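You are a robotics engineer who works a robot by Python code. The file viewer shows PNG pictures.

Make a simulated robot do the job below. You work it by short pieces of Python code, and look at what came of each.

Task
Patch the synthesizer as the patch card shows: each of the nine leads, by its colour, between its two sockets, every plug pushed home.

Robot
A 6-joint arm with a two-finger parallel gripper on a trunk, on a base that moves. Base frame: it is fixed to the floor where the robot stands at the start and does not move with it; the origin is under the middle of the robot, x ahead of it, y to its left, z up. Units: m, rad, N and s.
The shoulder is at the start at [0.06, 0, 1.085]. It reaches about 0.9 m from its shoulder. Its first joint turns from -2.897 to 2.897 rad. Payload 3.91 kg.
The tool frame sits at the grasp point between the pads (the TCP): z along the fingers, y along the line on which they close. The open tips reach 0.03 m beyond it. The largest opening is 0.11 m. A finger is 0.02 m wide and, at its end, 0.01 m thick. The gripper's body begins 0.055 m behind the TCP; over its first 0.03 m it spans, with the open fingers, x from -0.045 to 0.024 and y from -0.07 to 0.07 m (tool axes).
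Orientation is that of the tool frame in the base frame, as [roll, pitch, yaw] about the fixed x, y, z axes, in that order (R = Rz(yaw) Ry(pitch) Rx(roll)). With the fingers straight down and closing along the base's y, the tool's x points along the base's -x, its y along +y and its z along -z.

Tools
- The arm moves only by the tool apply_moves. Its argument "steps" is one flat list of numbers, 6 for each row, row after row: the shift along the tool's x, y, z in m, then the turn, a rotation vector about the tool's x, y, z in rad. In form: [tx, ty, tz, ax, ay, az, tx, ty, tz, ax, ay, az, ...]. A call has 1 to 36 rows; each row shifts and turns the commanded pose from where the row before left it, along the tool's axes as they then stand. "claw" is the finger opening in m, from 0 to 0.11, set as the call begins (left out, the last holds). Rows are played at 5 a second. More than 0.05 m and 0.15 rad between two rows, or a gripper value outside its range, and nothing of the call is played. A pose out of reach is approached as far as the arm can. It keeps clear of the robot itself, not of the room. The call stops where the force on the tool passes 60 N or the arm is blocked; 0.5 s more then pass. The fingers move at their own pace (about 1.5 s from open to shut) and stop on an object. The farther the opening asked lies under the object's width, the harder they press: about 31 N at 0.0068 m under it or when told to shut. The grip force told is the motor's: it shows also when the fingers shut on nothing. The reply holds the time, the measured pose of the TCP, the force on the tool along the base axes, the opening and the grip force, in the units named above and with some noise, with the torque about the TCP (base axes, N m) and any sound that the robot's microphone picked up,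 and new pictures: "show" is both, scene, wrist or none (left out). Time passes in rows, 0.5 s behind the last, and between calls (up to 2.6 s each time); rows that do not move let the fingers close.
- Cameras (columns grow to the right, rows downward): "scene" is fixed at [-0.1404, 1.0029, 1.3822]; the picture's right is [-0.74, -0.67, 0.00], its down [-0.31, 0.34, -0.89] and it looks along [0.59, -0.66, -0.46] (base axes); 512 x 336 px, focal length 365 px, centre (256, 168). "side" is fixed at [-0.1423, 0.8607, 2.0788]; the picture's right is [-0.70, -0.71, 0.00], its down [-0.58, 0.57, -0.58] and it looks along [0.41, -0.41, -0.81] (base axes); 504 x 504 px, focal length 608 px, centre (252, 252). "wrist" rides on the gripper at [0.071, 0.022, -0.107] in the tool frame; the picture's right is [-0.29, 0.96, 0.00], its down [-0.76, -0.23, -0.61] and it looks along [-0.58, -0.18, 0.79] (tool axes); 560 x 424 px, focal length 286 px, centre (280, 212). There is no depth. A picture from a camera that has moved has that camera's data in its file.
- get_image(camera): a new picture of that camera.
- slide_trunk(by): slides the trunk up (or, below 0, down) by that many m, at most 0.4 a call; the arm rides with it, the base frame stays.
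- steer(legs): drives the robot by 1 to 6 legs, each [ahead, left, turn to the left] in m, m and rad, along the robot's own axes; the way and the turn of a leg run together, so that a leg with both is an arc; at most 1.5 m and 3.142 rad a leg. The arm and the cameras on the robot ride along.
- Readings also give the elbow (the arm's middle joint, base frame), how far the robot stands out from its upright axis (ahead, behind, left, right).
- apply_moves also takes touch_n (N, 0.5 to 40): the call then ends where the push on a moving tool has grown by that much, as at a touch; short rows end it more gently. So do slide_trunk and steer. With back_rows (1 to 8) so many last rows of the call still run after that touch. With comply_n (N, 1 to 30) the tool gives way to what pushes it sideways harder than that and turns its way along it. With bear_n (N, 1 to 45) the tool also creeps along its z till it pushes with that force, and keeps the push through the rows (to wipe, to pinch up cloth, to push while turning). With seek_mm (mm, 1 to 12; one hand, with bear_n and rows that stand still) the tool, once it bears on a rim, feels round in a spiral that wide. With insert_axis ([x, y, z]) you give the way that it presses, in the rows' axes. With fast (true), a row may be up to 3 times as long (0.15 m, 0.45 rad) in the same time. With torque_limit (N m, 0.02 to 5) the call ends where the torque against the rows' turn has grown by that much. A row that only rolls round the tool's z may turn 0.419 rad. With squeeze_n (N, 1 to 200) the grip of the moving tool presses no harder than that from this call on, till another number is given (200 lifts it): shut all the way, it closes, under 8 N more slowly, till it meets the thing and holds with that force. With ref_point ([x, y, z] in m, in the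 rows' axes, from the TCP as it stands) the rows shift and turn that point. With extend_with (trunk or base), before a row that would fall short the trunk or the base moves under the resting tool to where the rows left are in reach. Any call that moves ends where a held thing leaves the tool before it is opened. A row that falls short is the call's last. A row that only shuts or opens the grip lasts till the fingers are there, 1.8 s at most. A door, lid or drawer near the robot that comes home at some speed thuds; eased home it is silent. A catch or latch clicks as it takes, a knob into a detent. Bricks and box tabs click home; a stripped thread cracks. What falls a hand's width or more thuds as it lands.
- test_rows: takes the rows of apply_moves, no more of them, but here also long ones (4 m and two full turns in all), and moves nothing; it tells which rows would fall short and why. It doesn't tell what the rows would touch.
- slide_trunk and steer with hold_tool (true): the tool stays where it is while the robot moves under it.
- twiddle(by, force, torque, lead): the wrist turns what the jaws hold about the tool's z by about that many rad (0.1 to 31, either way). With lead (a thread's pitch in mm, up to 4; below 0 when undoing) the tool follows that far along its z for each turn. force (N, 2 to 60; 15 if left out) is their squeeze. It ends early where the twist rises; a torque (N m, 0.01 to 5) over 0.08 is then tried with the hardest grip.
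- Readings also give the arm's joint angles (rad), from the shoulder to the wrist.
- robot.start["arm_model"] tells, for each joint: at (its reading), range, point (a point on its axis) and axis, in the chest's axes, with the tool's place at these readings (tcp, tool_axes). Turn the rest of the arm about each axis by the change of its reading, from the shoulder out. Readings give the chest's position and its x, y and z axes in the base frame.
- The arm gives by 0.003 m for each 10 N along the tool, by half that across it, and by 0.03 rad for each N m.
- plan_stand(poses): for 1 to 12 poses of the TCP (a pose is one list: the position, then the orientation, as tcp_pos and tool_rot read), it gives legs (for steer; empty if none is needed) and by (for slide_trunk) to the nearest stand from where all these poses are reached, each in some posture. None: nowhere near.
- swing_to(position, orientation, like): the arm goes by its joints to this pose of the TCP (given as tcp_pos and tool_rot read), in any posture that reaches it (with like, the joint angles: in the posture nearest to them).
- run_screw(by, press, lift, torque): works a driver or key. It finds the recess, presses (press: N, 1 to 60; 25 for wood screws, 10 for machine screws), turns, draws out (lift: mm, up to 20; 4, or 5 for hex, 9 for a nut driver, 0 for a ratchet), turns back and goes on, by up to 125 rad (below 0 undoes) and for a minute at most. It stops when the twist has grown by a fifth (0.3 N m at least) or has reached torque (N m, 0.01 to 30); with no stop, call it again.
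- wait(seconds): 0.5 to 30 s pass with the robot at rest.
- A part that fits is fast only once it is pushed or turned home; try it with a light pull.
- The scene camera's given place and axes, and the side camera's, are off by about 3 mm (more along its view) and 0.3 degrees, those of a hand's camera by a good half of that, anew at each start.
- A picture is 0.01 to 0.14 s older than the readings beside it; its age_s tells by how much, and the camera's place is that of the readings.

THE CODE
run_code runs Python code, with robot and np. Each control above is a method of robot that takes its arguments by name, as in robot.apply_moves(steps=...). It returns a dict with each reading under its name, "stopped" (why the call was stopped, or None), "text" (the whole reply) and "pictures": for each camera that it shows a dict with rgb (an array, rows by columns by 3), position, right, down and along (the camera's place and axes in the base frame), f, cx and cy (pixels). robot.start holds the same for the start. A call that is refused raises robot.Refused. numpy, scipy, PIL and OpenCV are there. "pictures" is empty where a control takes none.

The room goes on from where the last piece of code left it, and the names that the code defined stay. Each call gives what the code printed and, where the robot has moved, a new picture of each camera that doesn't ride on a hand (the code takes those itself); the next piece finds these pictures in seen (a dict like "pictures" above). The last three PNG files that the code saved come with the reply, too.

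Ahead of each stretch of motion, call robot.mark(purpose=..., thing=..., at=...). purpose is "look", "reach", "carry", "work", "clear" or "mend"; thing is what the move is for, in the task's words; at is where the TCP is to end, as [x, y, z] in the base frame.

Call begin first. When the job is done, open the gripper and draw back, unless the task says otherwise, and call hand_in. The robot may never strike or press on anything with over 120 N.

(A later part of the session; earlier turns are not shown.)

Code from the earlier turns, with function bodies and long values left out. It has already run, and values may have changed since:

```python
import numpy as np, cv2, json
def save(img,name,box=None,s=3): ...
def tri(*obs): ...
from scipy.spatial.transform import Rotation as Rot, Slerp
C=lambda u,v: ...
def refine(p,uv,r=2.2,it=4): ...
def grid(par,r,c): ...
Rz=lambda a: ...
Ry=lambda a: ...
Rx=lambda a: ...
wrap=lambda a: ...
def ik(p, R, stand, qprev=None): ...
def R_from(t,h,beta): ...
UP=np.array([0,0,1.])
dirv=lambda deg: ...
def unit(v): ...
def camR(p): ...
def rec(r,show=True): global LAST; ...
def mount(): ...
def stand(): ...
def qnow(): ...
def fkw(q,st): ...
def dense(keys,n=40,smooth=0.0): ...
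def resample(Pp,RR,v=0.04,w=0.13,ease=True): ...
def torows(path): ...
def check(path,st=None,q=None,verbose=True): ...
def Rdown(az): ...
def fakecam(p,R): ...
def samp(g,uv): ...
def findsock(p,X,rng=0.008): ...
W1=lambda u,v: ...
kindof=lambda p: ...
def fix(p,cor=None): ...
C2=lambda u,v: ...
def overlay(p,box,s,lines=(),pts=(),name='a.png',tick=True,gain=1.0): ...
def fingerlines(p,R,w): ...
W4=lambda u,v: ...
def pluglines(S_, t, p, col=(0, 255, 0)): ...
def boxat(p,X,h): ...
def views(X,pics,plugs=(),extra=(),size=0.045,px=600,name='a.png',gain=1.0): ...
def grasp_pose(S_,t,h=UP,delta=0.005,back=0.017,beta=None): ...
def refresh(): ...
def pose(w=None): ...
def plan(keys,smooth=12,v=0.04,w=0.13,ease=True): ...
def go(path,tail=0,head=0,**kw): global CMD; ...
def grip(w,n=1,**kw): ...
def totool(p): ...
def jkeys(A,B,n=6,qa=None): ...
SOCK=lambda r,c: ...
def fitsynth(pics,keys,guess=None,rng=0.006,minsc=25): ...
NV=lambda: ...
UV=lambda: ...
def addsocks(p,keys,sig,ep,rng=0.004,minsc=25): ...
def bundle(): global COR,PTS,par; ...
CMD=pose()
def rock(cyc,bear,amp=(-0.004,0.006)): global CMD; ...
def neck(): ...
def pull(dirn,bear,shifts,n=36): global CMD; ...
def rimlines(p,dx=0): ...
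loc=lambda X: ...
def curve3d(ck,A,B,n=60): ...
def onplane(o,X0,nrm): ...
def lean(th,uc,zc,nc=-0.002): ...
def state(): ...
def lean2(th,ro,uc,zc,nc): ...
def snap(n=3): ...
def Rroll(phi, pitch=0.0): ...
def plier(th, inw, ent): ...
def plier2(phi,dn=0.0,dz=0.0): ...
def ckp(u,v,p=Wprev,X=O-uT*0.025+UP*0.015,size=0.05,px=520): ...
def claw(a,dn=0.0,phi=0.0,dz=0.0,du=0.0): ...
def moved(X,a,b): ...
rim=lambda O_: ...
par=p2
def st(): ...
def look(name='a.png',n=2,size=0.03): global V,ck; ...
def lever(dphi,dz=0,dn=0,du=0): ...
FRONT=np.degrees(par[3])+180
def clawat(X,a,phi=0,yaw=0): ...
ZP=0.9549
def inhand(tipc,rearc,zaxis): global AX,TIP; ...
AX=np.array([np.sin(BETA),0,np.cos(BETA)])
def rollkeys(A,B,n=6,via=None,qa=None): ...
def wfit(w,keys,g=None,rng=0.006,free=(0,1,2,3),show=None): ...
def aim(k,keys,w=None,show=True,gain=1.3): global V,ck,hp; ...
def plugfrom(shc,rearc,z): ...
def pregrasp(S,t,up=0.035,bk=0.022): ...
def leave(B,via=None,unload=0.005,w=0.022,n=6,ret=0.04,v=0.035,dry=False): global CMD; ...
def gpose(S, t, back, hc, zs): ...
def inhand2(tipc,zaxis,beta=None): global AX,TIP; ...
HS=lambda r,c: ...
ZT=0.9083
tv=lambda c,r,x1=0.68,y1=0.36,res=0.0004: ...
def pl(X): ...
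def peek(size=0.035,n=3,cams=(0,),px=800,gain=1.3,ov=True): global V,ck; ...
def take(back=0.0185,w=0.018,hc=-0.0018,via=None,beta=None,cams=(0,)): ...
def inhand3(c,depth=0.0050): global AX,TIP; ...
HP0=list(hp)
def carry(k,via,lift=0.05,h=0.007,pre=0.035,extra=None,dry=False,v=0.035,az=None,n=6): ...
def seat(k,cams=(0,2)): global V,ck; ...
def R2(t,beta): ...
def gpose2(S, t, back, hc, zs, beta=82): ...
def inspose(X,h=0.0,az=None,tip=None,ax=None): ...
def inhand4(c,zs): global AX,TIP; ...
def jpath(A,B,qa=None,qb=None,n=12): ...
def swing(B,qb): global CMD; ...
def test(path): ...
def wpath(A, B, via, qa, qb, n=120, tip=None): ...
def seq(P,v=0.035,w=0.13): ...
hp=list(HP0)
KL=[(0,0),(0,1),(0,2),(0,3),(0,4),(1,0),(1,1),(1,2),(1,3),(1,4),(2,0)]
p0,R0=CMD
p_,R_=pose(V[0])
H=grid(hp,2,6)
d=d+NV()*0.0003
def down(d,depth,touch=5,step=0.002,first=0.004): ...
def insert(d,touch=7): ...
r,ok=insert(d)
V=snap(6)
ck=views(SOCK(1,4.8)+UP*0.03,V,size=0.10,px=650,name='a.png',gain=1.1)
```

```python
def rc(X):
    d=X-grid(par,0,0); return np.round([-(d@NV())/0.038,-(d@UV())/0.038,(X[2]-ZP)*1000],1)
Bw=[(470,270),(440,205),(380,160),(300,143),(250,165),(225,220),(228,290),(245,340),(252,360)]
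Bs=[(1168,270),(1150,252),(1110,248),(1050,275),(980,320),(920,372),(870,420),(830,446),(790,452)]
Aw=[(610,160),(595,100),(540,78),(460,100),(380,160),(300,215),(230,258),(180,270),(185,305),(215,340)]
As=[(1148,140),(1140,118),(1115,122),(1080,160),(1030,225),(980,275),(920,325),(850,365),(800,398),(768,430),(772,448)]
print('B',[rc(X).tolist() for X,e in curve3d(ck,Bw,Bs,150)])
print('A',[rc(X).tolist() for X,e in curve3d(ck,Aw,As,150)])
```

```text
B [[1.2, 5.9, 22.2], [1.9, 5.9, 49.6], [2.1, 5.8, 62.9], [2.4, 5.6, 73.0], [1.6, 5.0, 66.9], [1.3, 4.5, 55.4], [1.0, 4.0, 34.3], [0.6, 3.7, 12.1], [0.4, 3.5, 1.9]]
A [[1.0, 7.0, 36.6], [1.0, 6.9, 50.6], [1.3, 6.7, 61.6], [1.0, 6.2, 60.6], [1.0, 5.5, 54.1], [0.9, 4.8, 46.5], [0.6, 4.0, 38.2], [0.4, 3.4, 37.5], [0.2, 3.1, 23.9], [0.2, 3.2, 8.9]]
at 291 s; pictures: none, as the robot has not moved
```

```python
ET=np.array([0,0,0.03])
def vert(X,azx,tilt=0.0):
    x=dirv(azx); z=-UP; R=np.stack([x,np.cross(z,x),z],1); R=R@Rot.from_rotvec([0,np.radians(tilt),0]).as_matrix()
    return (np.array(X)-R@ET,R)
PZ=lambda r,c,h:np.array([*grid(HP0,r,c)[:2],ZP+h])
def leave2(B,via,w=0.022,unload=0.003,back=0.022,dry=False,v=0.035,qb=None,tail=1,rise=0.008):
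    p0,R0=CMD; p1=p0+UP*unload; hz=unit(R0[:,2]*[1,1,0])
    A=(p1-hz*back+UP*rise,R0); st_=stand(); qa=ik(*A,st_,qnow())
    if qb is None: qb=min(ik(*B,st_),key=lambda q:np.abs(q-qa).sum())
    P=[(p1+(A[0]-p1)*f,R0) for f in np.linspace(0,1,8)[:-1]]+wpath(A,B,via,qa,qb,tip=ET)
    path=[CMD,(p0+UP*unload*0.55,R0),(p1,R0)]+seq(P,v=v)
    if dry:
        Q=check(path); print(np.round(Q[::2,3:],2).T); print([rc(p+R@ET).tolist() for p,R in path[::2]]); return path
    return go(path,tail=tail,claw=w)
B=vert(PZ(-0.25,3.7,0.08),60)
path=leave2(B,[PZ(3.2,5.6,0.14),PZ(1.0,4.0,0.14)],dry=True)
```

```text
Traceback (most recent call last):
  File "code129", line 17, in <module>
    path=leave2(B,[PZ(3.2,5.6,0.14),PZ(1.0,4.0,0.14)],dry=True)
  File "code129", line 10, in leave2
    if qb is None: qb=min(ik(*B,st_),key=lambda q:np.abs(q-qa).sum())
                      ~~~^^^^^^^^^^^^^^^^^^^^^^^^^^^^^^^^^^^^^^^^^^^^
TypeError: 'NoneType' object is not iterable
at 291 s; pictures: none, as the robot has not moved
```

```python
def vert(X,azx,lean=0.0,azl=None):
    x=dirv(azx); z=-UP; R=np.stack([x,np.cross(z,x),z],1)
    a=dirv((FRONT-180 if azl is None else azl)+90); R=Rot.from_rotvec(-a*np.radians(lean)).as_matrix()@R
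    return (np.array(X)-R@ET,R)
B=vert(PZ(-0.3,3.7,0.075),55,20,20)
print(B[1][:,2])
path=leave2(B,[PZ(3.2,5.6,0.13),PZ(1.0,4.0,0.13)],dry=True)
```

```text
[ 0.3214  0.117  -0.9397]
rows 16 ok True qend [-0.44  0.61  0.62 -0.03  1.57  2.62] min|q6| 0.11 maxstep [0.05 0.12 0.17 0.07 0.27 0.04]
[[ 0.47  0.49  0.54  0.43  0.31  0.21  0.12  0.03 -0.03]
 [-0.6  -0.59 -0.58 -0.12  0.31  0.67  1.01  1.35  1.57]
 [ 2.77  2.75  2.71  2.68  2.66  2.65  2.64  2.62  2.62]]
[[1.9, 6.0, 7.6], [1.9, 6.0, 10.6], [2.3, 6.0, 16.6], [2.6, 5.6, 75.3], [2.1, 5.1, 103.8], [1.5, 4.6, 111.0], [0.8, 4.2, 105.7], [0.1, 3.9, 89.8], [-0.3, 3.7, 75.0]]
at 291 s; pictures: none, as the robot has not moved
```

```python
robot.mark(purpose='reach',thing='pink lead (its loop, to lay it off the sockets)',at=[float(x) for x in B[0]])
r=leave2(B,[PZ(3.8,5.7,0.13),PZ(1.2,4.0,0.135)],back=0.04,w=0.018)
V=snap(4)
save(V[0]['rgb'],'w.png',None,2)
ck=views(SOCK(1,4.8)+UP*0.03,V[1:],size=0.12,px=750,name='a.png',gain=1.1)
```

```text
rows 17 ok True qend [-0.44  0.61  0.62 -0.03  1.57  2.62] min|q6| 0.02 maxstep [0.06 0.12 0.17 0.07 0.25 0.06]
t 294.6 tcp [0.5243, 0.5039, 1.056] F [0.5, -0.1, 0.7] M [0.03, 0.01, 0.04] w 0.0178 ff 0.1 q [-0.433, 0.611, 0.0, 0.614, -0.028, 1.578, 2.616] stop None
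  >> ["joints allow a turn about the tool's z of: [0.349, -5.585]"]
  err mm [ 2.4  0.5 -1.6] rot [ 0.     0.012 -0.002]
at 295 s; pictures: scene, side, w.png, a.png
```

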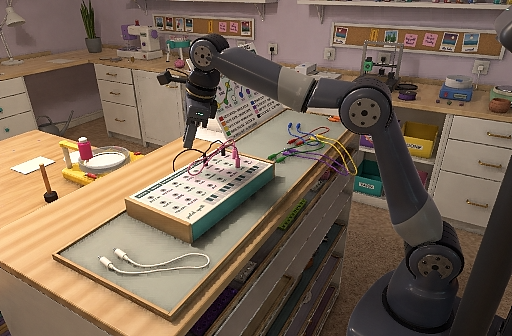

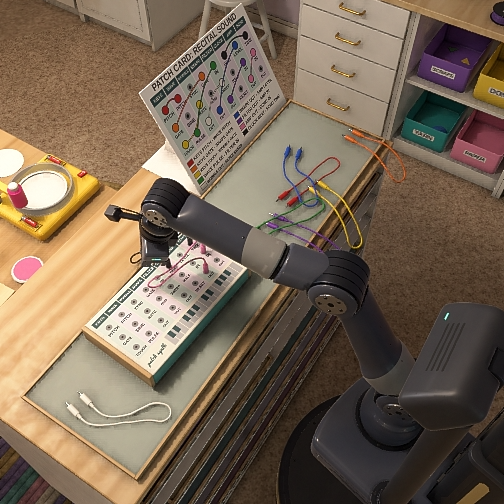

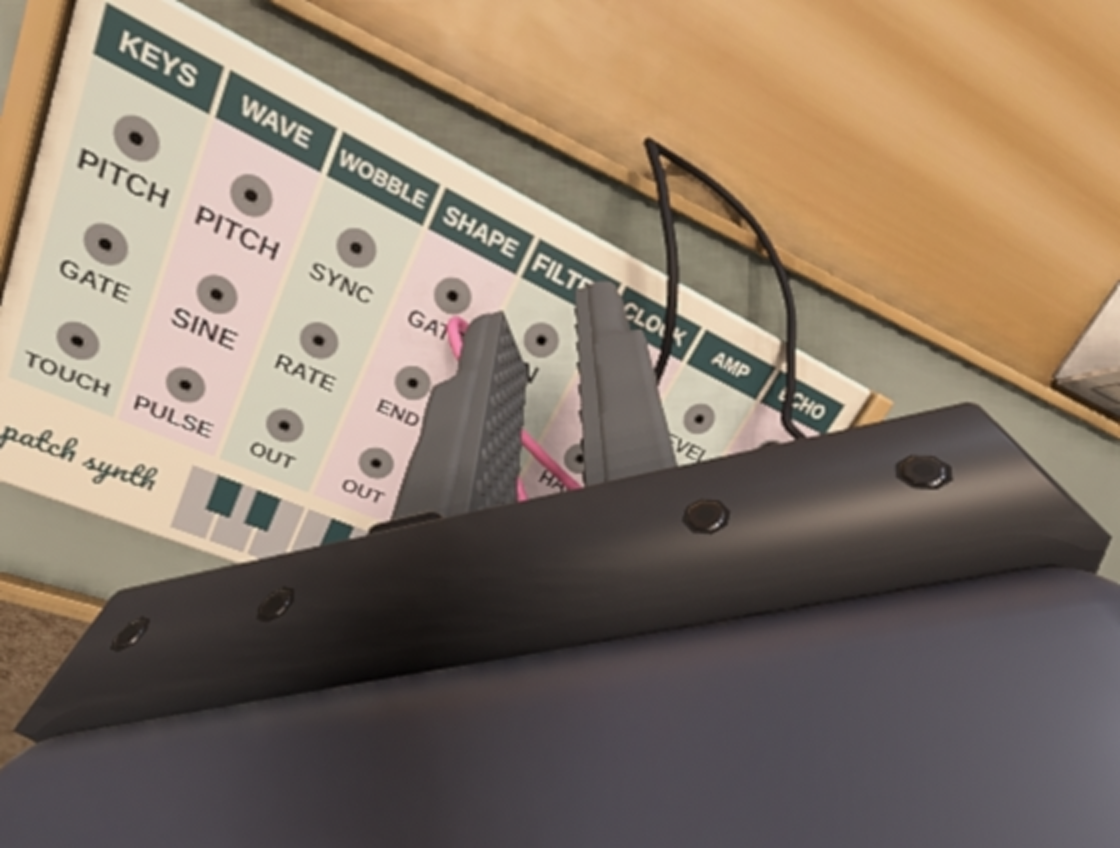

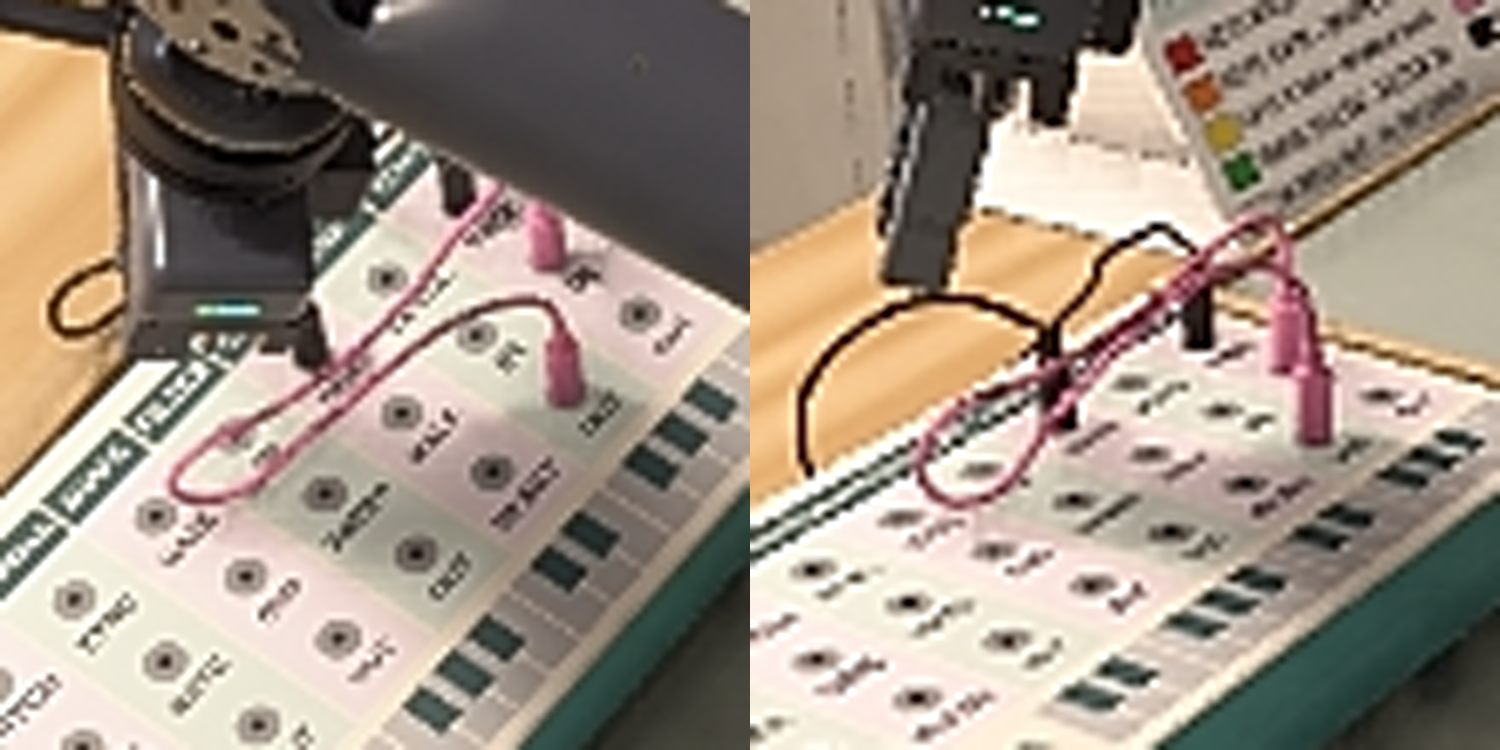

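```python
Cc=grid(HP0,1.5,6.5)
def arc(a,r,h): return np.array([*(Cc+(NV()*np.cos(np.radians(a))+UV()*np.sin(np.radians(a)))*r)[:2],ZP+h])
keys=[vert(arc(58,0.122,0.02),58,19,20),vert(arc(64,0.118,0.006),60,18,20)]
for a,r_,h,ax,ln in [(85,.112,.005,64,15),(110,.11,.005,68,12),(135,.108,.005,72,8),(160,.106,.003,76,5),(185,.108,-.010,80,2),(212,.108,-.012,84,0)]:
    keys.append(vert(arc(a,r_,h),ax,ln,20))
keys+=[vert(arc(205,0.125,0.03),86,0),vert(arc(205,0.13,0.10),90,0)]
path=plan(keys,smooth=3,v=0.022); check(path); print([rc(p+R@ET).tolist() for p,R in path])
robot.mark(purpose='work',thing='pink lead (its loop, swept off the sockets)',at=[float(x) for x in keys[-3][0]])
r=go(path,tail=0,claw=0.002)
V=snap(4)
ck=views(SOCK(2.5,6)+UP*0.02,V[1:],size=0.15,px=750,name='a.png',gain=1.1)
save(V[0]['rgb'],'w.png',None,2)
```

```text
rows 23 ok True qend [-0.14  0.23  1.02  0.    1.89  1.72] min|q6| 1.37 maxstep [0.05 0.05 0.08 0.01 0.06 0.08]
[[-0.3, 3.7, 75.0], [-0.3, 3.7, 64.4], [-0.2, 3.8, 43.2], [-0.2, 3.8, 22.2], [0.2, 3.7, 7.0], [0.8, 3.7, 5.4], [1.3, 3.6, 5.0], [1.9, 3.7, 5.0], [2.5, 3.8, 5.0], [3.0, 4.1, 5.0], [3.4, 4.5, 4.9], [3.8, 5.0, 4.2], [4.0, 5.4, 3.1], [4.2, 6.0, -1.2], [4.3, 6.5, -7.0], [4.2, 7.1, -10.4], [4.1, 7.6, -11.3], [4.0, 8.0, -5.6], [4.3, 8.0, 13.2], [4.5, 7.9, 32.5], [4.5, 7.9, 53.6], [4.6, 8.0, 74.7], [4.6, 8.0, 92.6], [4.6, 8.0, 100.0]]
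rows 23 ok True qend [-0.14  0.23  1.02  0.    1.89  1.72] min|q6| 1.37 maxstep [0.05 0.05 0.08 0.01 0.06 0.08]
t 299.6 tcp [0.375, 0.3173, 1.0855] F [-0.2, 0.4, -0.6] M [-0.03, 0.01, -0.02] w 0.0001 ff 24.4 q [-0.134, 0.232, 0.0, 1.011, 0.003, 1.906, 1.707] stop None
  >> ["joints allow a turn about the tool's z of: [1.222, -4.712]"]
  err mm [-0.3 -0.8  0.4] rot [0.003 0.008 0.001]
at 300 s; pictures: scene, side, a.png, w.png
```

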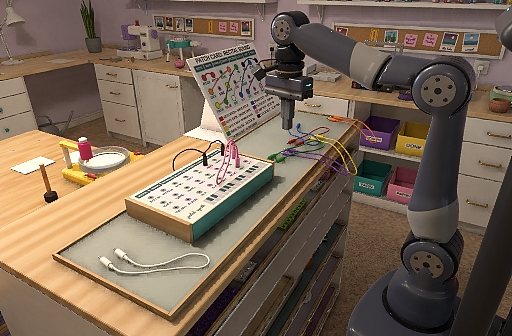

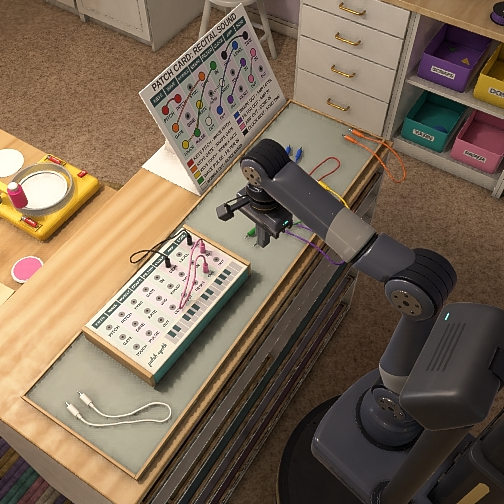

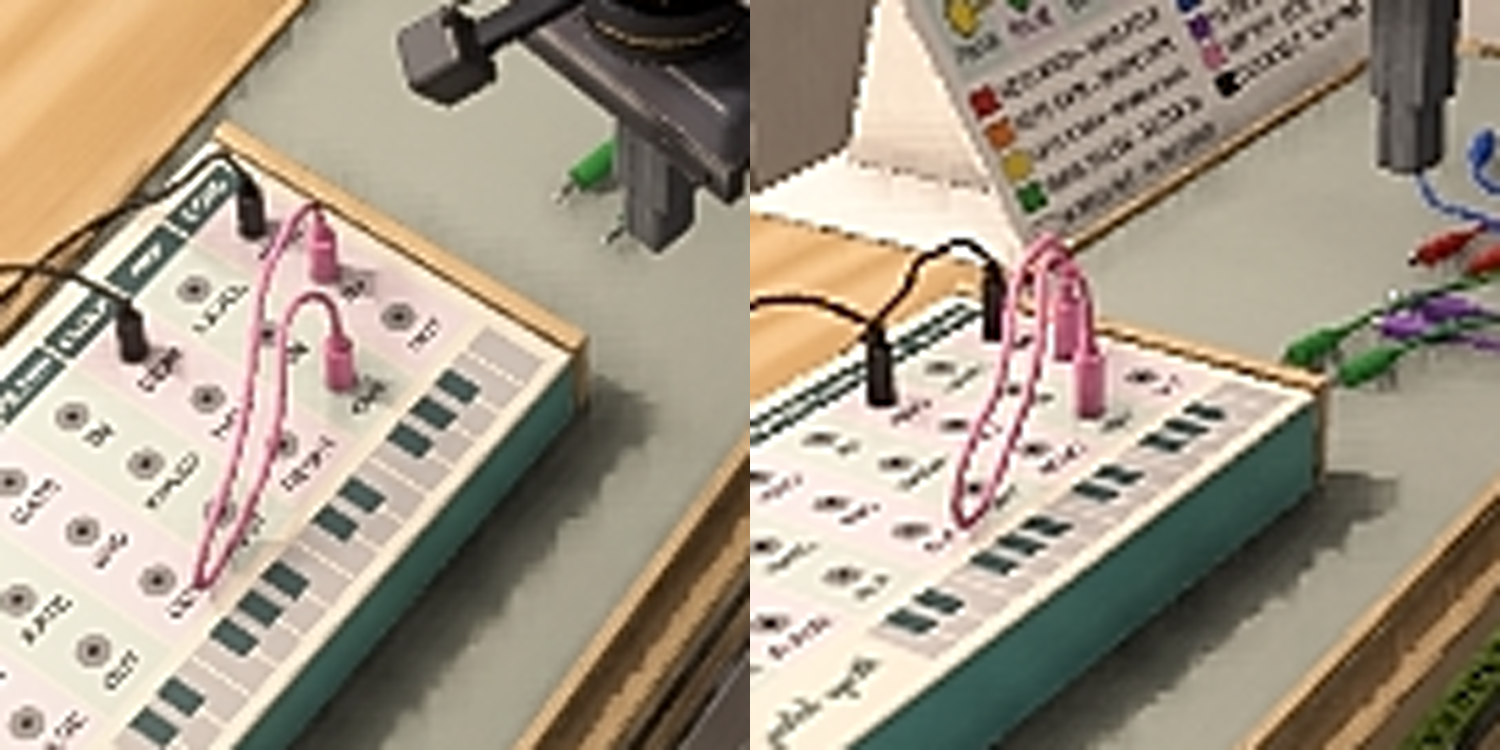

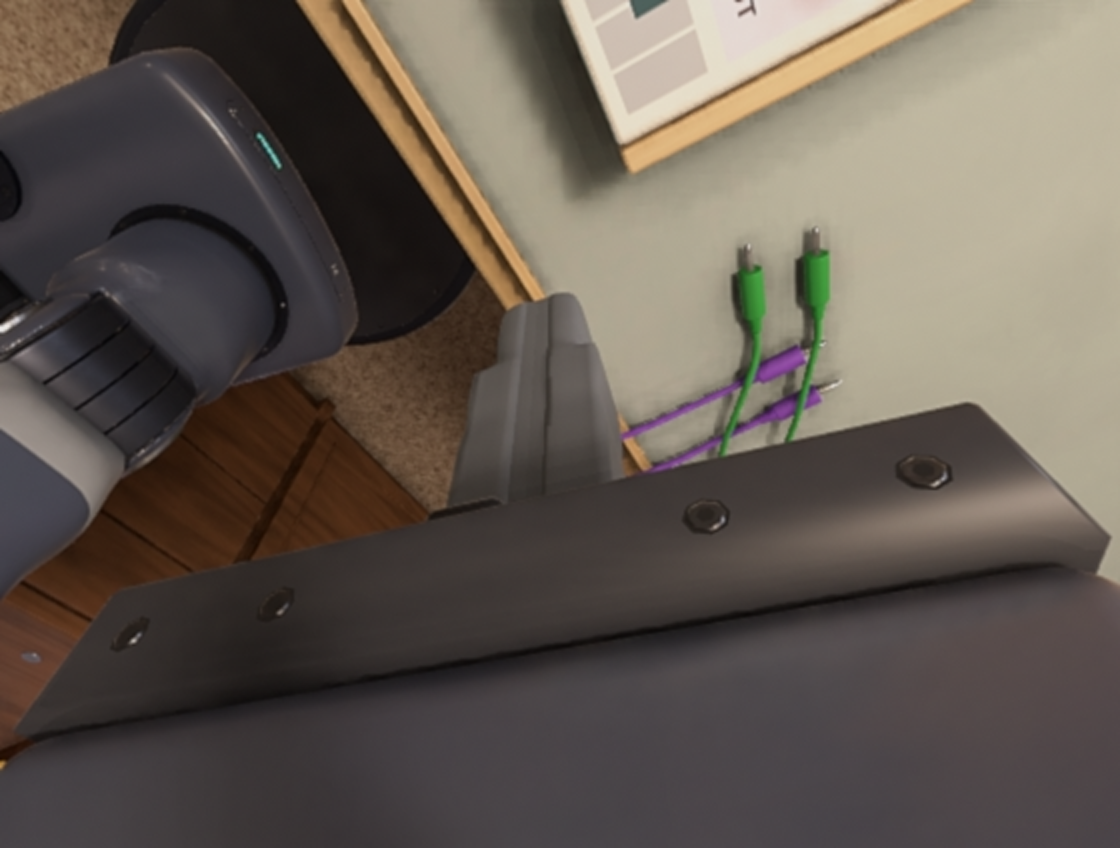

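```python
ck=views(np.array([0.47,0.235,0.914]),V,size=0.045,px=650,name='a.png',gain=1.2)
```

```text
at 300 s; pictures: a.png
```

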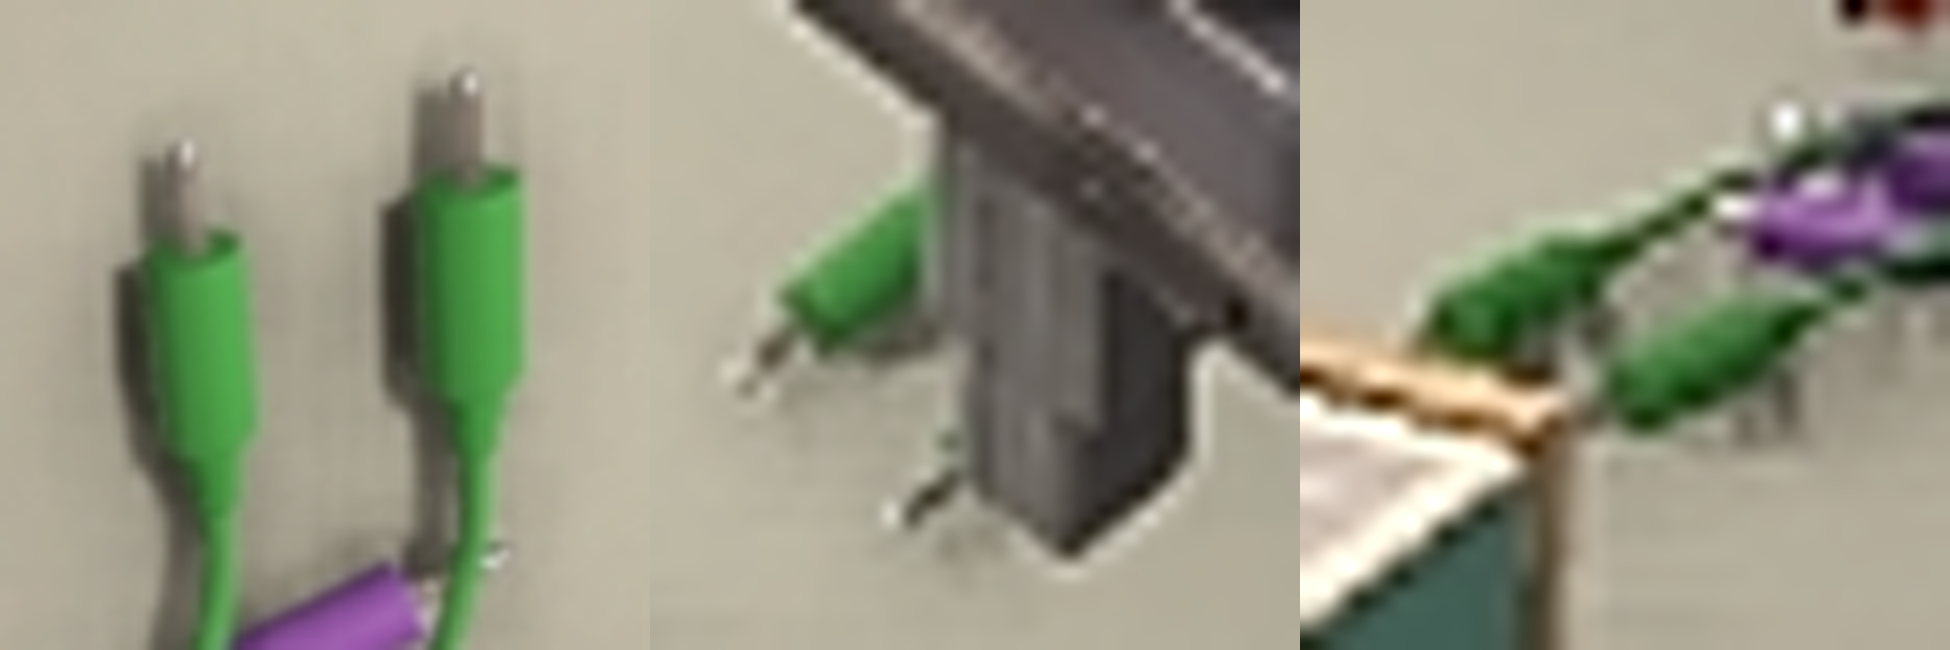

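```python
ZS=ZT
S,t=plugfrom(ck(469,182),ck(474,385),ZT+0.0055)
print(tri(ck(469,182),ck(808,312),ck(1462,322)),tri(ck(474,385),ck(1555,268)))
B=gpose(S,t,0.034,0.026,ZS)
def travel(B,via,w=None,dry=False,v=0.035,tail=1,qb=None,tip=None):
    st_=stand(); qa=ik(*CMD,st_,qnow())
    if qb is None: qb=min(ik(*B,st_),key=lambda q:np.abs(q-qa).sum())
    path=seq(wpath(CMD,B,via,qa,qb,tip=ET if tip is None else tip),v=v)
    if dry:
        Q=check(path); print(np.round(Q[::2,3:],2).T); print(np.round([p+R@ET for p,R in path[::2]],3)); return path
    return go(path,tail=tail,**({} if w is None else dict(claw=w)))
robot.mark(purpose='reach',thing='green lead, first plug',at=[float(x) for x in gpose(S,t,0.0185,0.0005,ZS)[0]])
r=travel(B,[[0.46,0.23,1.03]],w=0.024)
peek(cams=(0,2))
```

```text
S [0.4875 0.2497 0.9138] az 89.6 len 27.3
(array([0.4872, 0.2503, 0.916 ]), [0.0006, 0.0009, 0.0006]) (array([0.4883, 0.2249, 0.9152]), [0.0021, 0.0021])
rows 9 ok True qend [0.44 0.69 0.99 0.84 1.84 1.22] min|q6| 1.84 maxstep [0.11 0.06 0.03 0.12 0.02 0.07]
t 302.5 tcp [0.4867, 0.1991, 0.9577] F [-0.2, 0.1, 0.5] M [0.02, 0.01, 0.05] w 0.024 ff 0.1 q [0.436, 0.688, 0.0, 0.988, 0.834, 1.838, 1.218] stop None
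  >> ["joints allow a turn about the tool's z of: [1.745, -4.189]"]
  err mm [ 0.2  1.6 -1.1] rot [-0.002  0.006  0.001]
corner [-32.4  -0.   24.8]
at 303 s; pictures: scene, side, a.png
```

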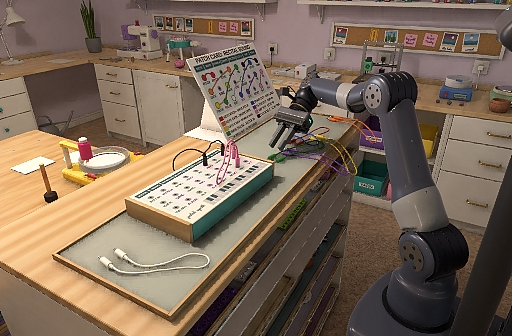

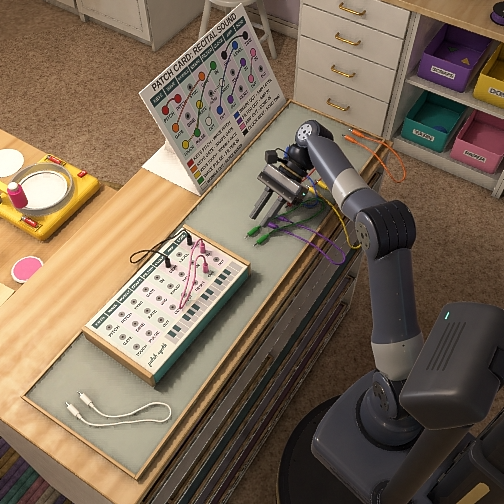

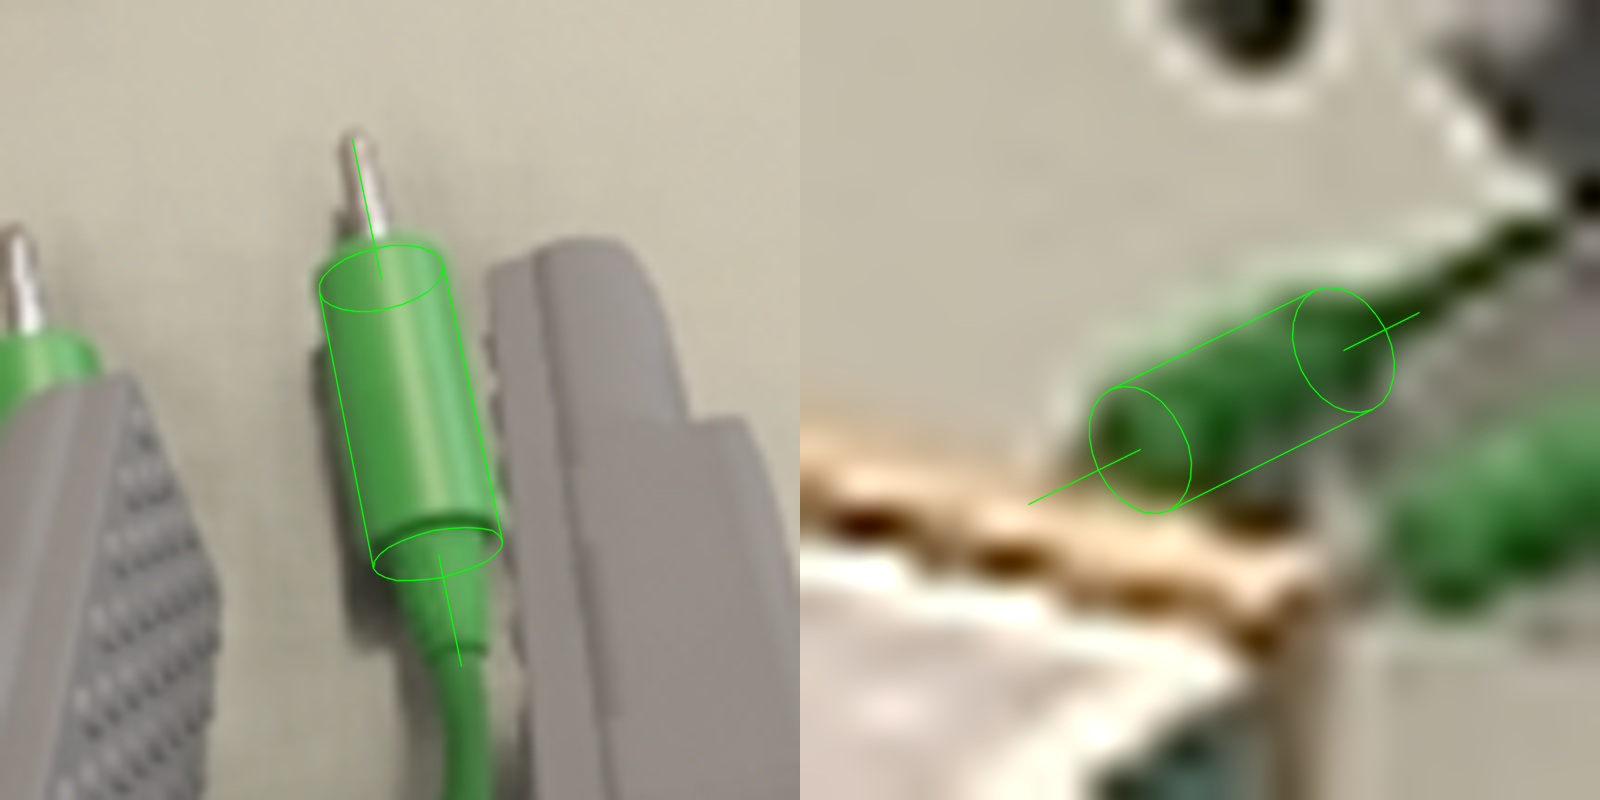

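```python
def posen(n=6):
    P=[pose() for i in range(n)]; return np.mean([p for p,R in P],0),P[-1][1]
def take(back=0.019,w=0.018,hc=-0.0008,via=None,cams=(0,)):
    e=posen()[0]-CMD[0]; print('offset',np.round(e*1000,1)); e=e*[0.7,0.7,1]
    keys=via if via is not None else [gpose(S,t,back+0.006,0.008,ZS)]
    keys=[(p-e+R[:,1]*0.0008,R) for p,R in keys+[gpose(S,t,back,hc,ZS)]]
    r=go(plan(keys,smooth=1.5,v=0.009),tail=0,claw=w)
    r=grip(0.0,1)
    peek(ov=False,cams=cams)
S=S+t*0.001
take()
```

```text
offset [ 0.2  1.6 -1.1]
rows 5 ok True qend [0.41 0.69 1.06 0.83 1.77 1.18] min|q6| 1.77 maxstep [0.01 0.   0.02 0.   0.02 0.01]
t 304.0 tcp [0.4892, 0.2132, 0.9349] F [0.5, -0.4, 4.1] M [0.05, -0.06, 0.01] w 0.0182 ff 0.0 q [0.412, 0.691, 0.0, 1.056, 0.831, 1.772, 1.18] stop None
  >> ["joints allow a turn about the tool's z of: [1.745, -4.189]"]
  err mm [ 0.5  1.8 -1. ] rot [0.002 0.005 0.002]
t 304.6 tcp [0.4894, 0.2128, 0.9348] F [1.9, 0.6, 4.4] M [0.1, -0.05, -0.01] w 0.011 ff 30.8 q [0.414, 0.691, 0.0, 1.058, 0.836, 1.772, 1.176] stop None
  >> ['mean force: [0.61, 0.07, 4.73]', "joints allow a turn about the tool's z of: [1.745, -4.189]"]
corner [-19.8  -2.2   0.1]
at 305 s; pictures: scene, side, a.png
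```

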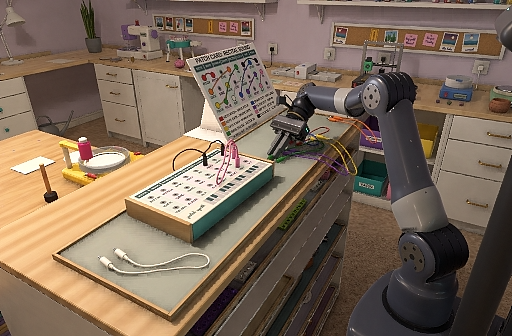

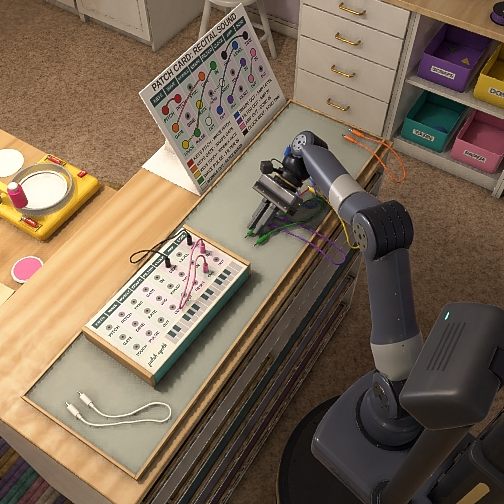

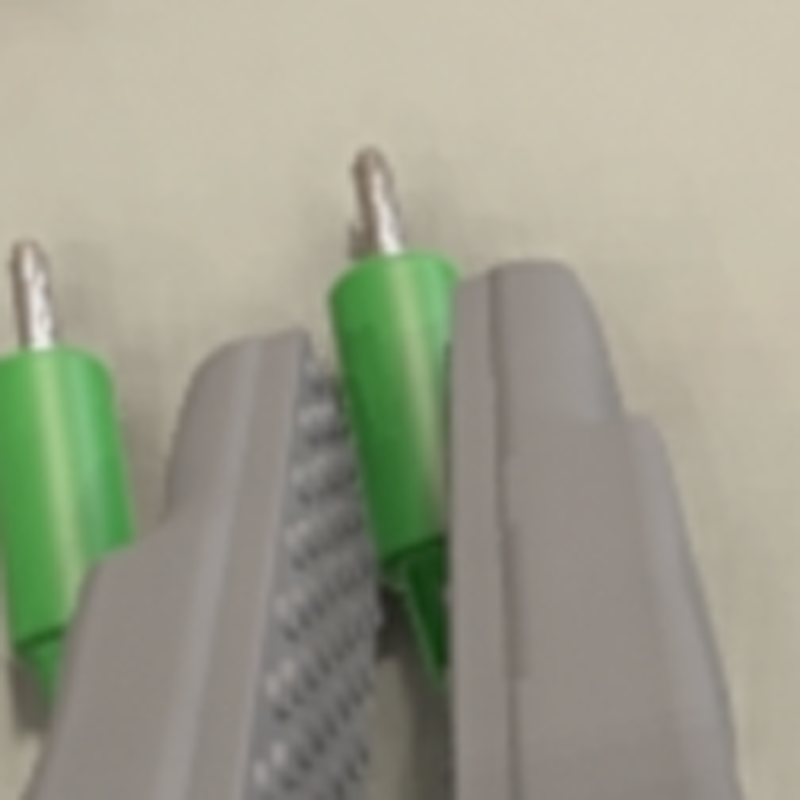

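```python
inhand3(ck(369,146),depth=0.0055)
def carry1(k,via,h=0.007,pre=0.03,lift=0.03,dry=False,v=0.035,az=None,qb=None,off=(0,0)):
    E=inspose(grid(HP0,*k),h,az=az); B1=(E[0]+UP*pre+NV()*off[0]+UV()*off[1],E[1]); st_=stand()
    A=(CMD[0]+UP*lift,CMD[1]); qa=ik(*A,st_,qnow())
    if qb is None: qb=min(ik(*B1,st_),key=lambda q:np.abs(q-qa).sum())
    P=[(CMD[0]+UP*lift*f,CMD[1]) for f in np.linspace(0,1,8)[:-1]]+wpath(A,B1,via,qa,qb)+[(B1[0]+(E[0]-B1[0])*f,E[1]) for f in np.linspace(0,1,12)[1:]]
    path=seq(P,v=v)
    if dry:
        Q=check(path)
        if Q is not None: print(np.round(Q[::2,2:],2).T)
        print(np.round([p+R@TIP for p,R in path[::2]],3)); return path
    robot.mark(purpose='carry',thing=THING,at=[float(x) for x in E[0]])
    return go(path,tail=2)
THING='green lead, first plug'
via=[[0.47,0.16,1.24],[0.52,0.48,1.20]]
path=carry1((0,4),via,dry=True)
```

```text
TIP [14.5 -0.5 52.4] beyond low corner 20.4
rows 22 ok True qend [-0.5   0.35  1.22 -0.26  0.95  0.42] min|q6| 0.95 maxstep [0.09 0.07 0.07 0.07 0.07 0.05]
[[ 1.06  1.    0.96  0.91  0.86  0.83  0.83  0.86  0.92  1.01  1.11  1.22]
 [ 0.84  0.82  0.75  0.66  0.56  0.45  0.32  0.18  0.04 -0.09 -0.22 -0.26]
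 [ 1.77  1.8   1.75  1.69  1.62  1.53  1.44  1.34  1.24  1.15  1.05  0.95]
 [ 1.18  1.22  1.16  1.09  1.02  0.93  0.83  0.72  0.62  0.51  0.41  0.42]]
[[0.488 0.263 0.914]
 [0.487 0.257 0.962]
 [0.485 0.245 1.016]
 [0.484 0.244 1.066]
 [0.486 0.256 1.11 ]
 [0.49  0.285 1.143]
 [0.497 0.329 1.157]
 [0.505 0.383 1.148]
 [0.513 0.434 1.117]
 [0.52  0.474 1.066]
 [0.523 0.494 1.002]
 [0.523 0.495 0.961]]
at 305 s; pictures: none, as the robot has not moved
```

```python
via=[[0.47,0.12,1.30],[0.52,0.46,1.09]]
r=carry1((0,4),via)
V=snap(3)
save(V[0]['rgb'],'w.png',None,2)
hp=list(HP0)
d=aim((0,4),[(0,4),(0,3),(0,2),(1,4),(1,3),(1,2),(0,6)])
ck2=views(np.array([0.49,0.30,0.94]),V[1:],size=0.2,px=750,name='b.png',gain=1.1)
```

```text
rows 22 ok True qend [-0.5   0.35  1.22 -0.26  0.95  0.42] min|q6| 0.95 maxstep [0.09 0.07 0.07 0.07 0.07 0.05]
t 310.3 tcp [0.5035, 0.4922, 1.0088] F [0.2, 0.6, -1.5] M [0.02, -0.01, 0.0] w 0.0109 ff 31.2 q [-0.492, 0.353, 0.0, 1.22, -0.244, 0.955, 0.415] stop None
  >> ['mean force: [-0.03, 0.04, -0.34]', "joints allow a turn about the tool's z of: [2.443, -3.316]"]
  err mm [-0.3 -1.  -2.8] rot [0.002 0.008 0.002]
[((0, 4), 43, [0.1, -0.1]), ((0, 3), 59, [-0.0, -0.1]), ((0, 2), 56, [-0.0, -0.3]), ((1, 4), 44, [0.0, 0.4]), ((1, 3), 65, [0.1, 0.2]), ((0, 6), 48, [-0.2, -0.0])]
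[0.4836 0.5068 0.9534 0.1733 0.038  0.038 ]
hole-tip n,u,z [ 1.97  0.26 -4.6 ] axis [-0.007  0.003]
at 313 s; pictures: scene, side, w.png, a.png, b.png
```

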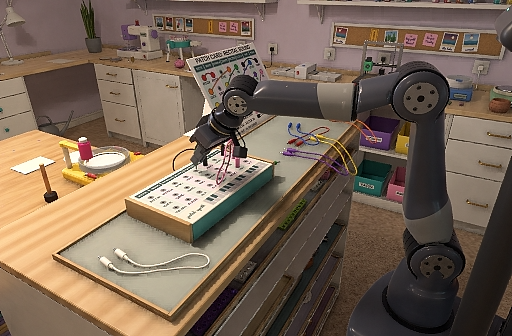

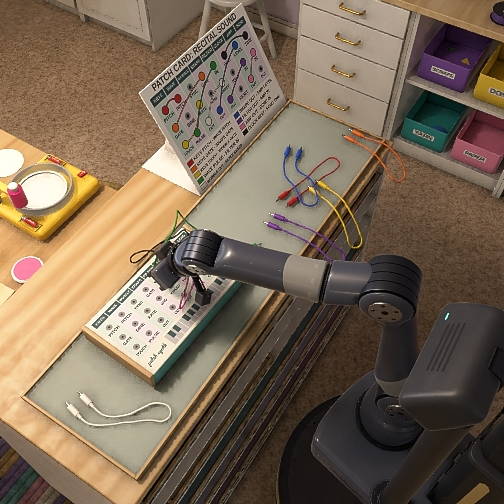

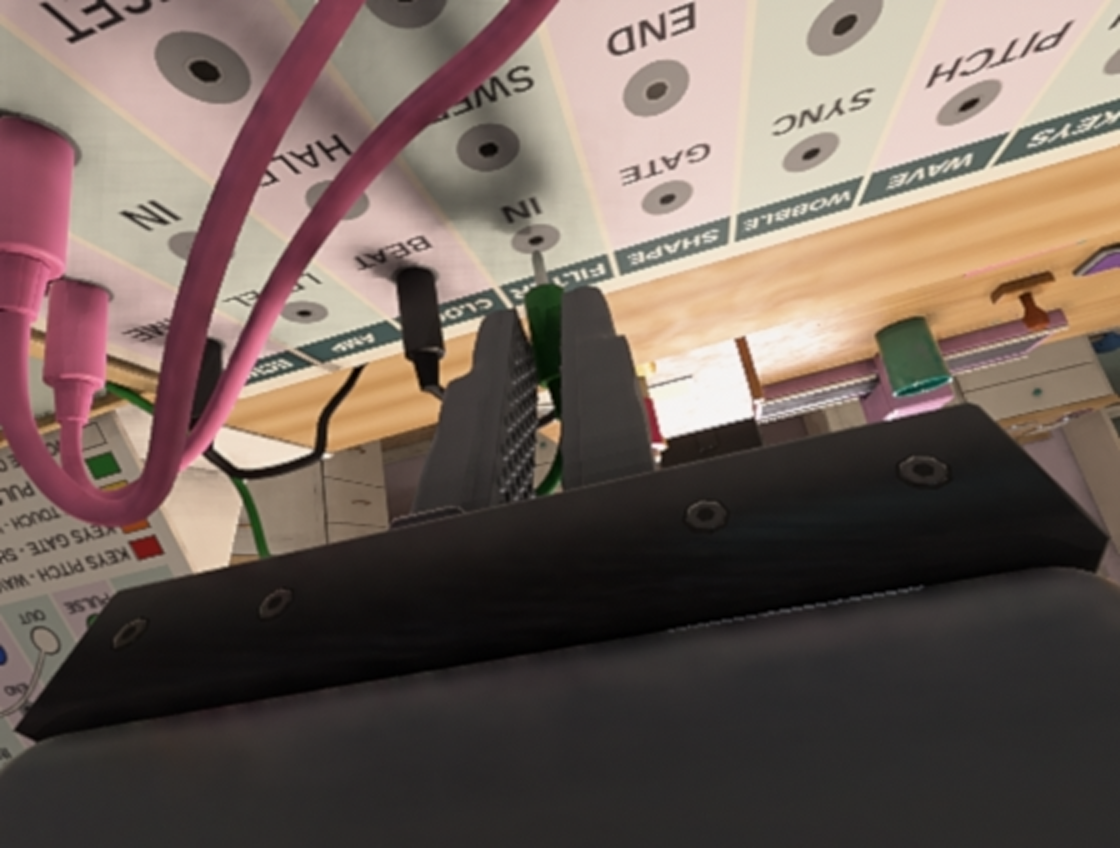

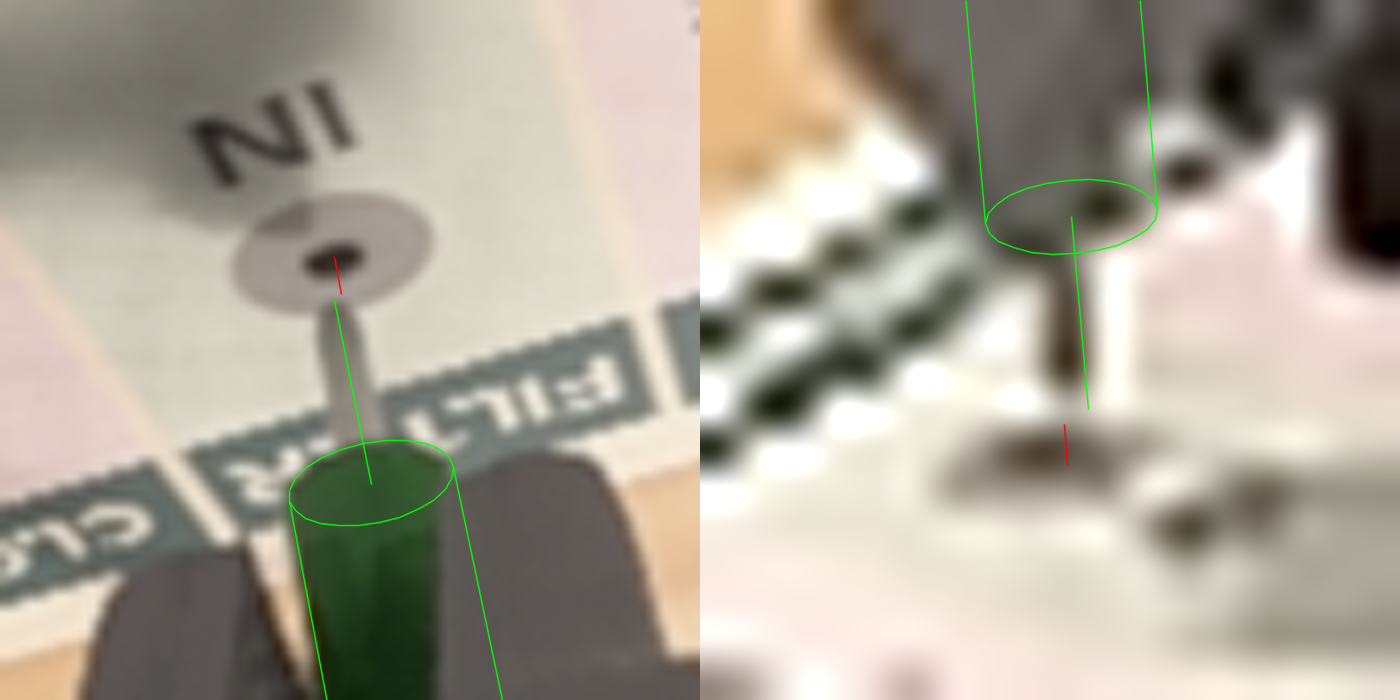

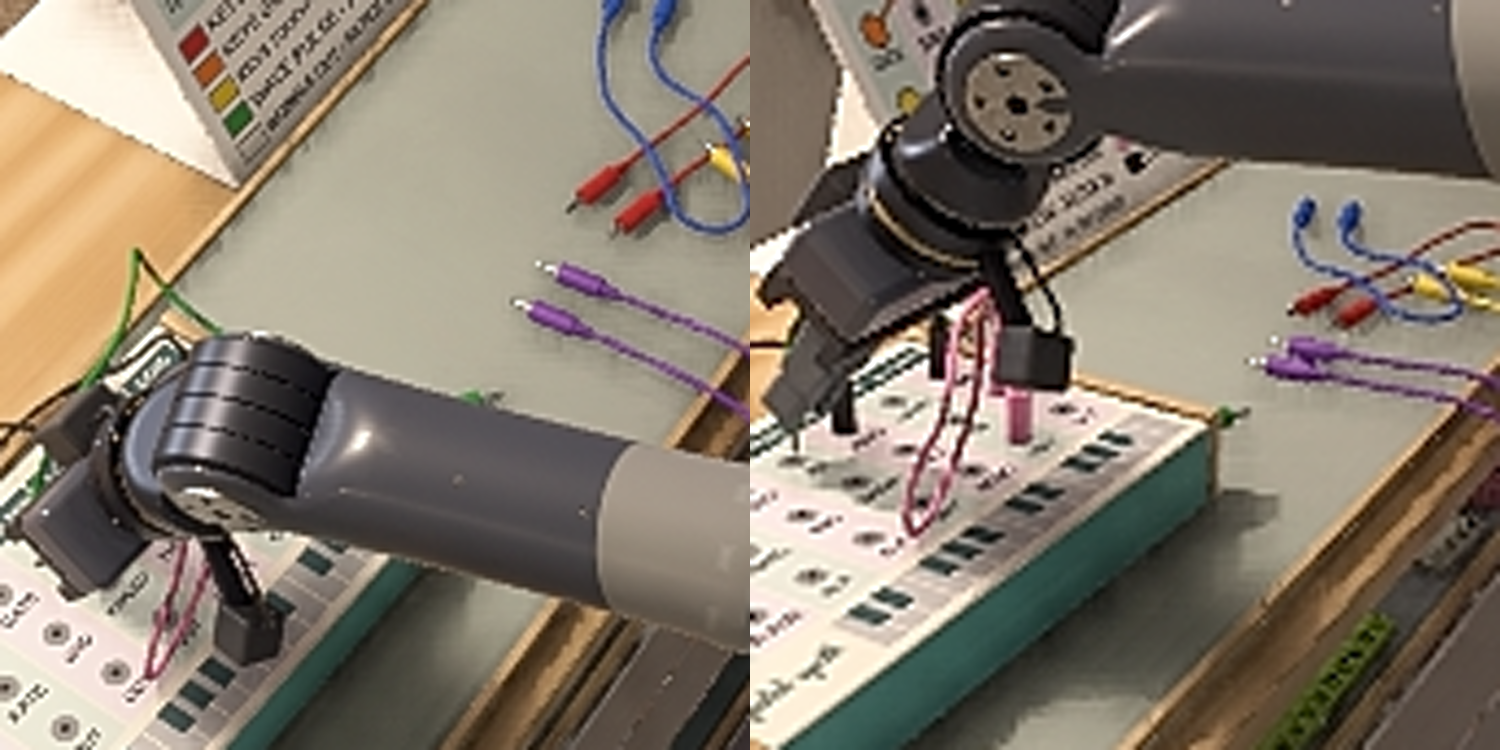

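```python
robot.mark(purpose='work',thing='green lead, first plug into FILTER IN',at=[float(x) for x in CMD[0]+d-UP*0.014])
r,ok=insert(d); print(ok)
seat((0,4))
ck2=views(np.array([0.46,0.28,0.92]),V[1:],size=0.08,px=700,name='b.png',gain=1.1)
```

```text
rows 7 ok True qend [-0.49  0.36  1.24 -0.26  0.92  0.43] min|q6| 0.92 maxstep [0.   0.01 0.01 0.01 0.01 0.  ]
t 315.5 tcp [0.5035, 0.4928, 0.998] F [-0.9, -0.6, 2.2] M [-0.06, 0.0, 0.0] w 0.0109 ff 30.9 q [-0.492, 0.361, 0.0, 1.239, -0.253, 0.927, 0.426] stop None
  >> ["joints allow a turn about the tool's z of: [2.443, -3.316]"]
  err mm [ 0.1  0.3 -0.4] rot [0.    0.007 0.   ]
depth 5.6
rows 8 ok True qend [-0.49  0.37  1.28 -0.27  0.88  0.44] min|q6| 0.88 maxstep [0.   0.   0.01 0.01 0.01 0.  ]
t 318.3 tcp [0.5048, 0.4917, 0.9888] F [-2.2, -1.0, 12.6] M [-0.04, -0.04, -0.04] w 0.0109 ff 30.6 q [-0.494, 0.363, 0.0, 1.267, -0.262, 0.892, 0.438] stop None
  >> ["joints allow a turn about the tool's z of: [2.443, -3.316]", 'heard: snap']
  err mm [-0.3  0.5  6.7] rot [ 0.002 -0.001 -0.   ]
depth 13.6
True
at 319 s; pictures: scene, side, a.png, b.png
```

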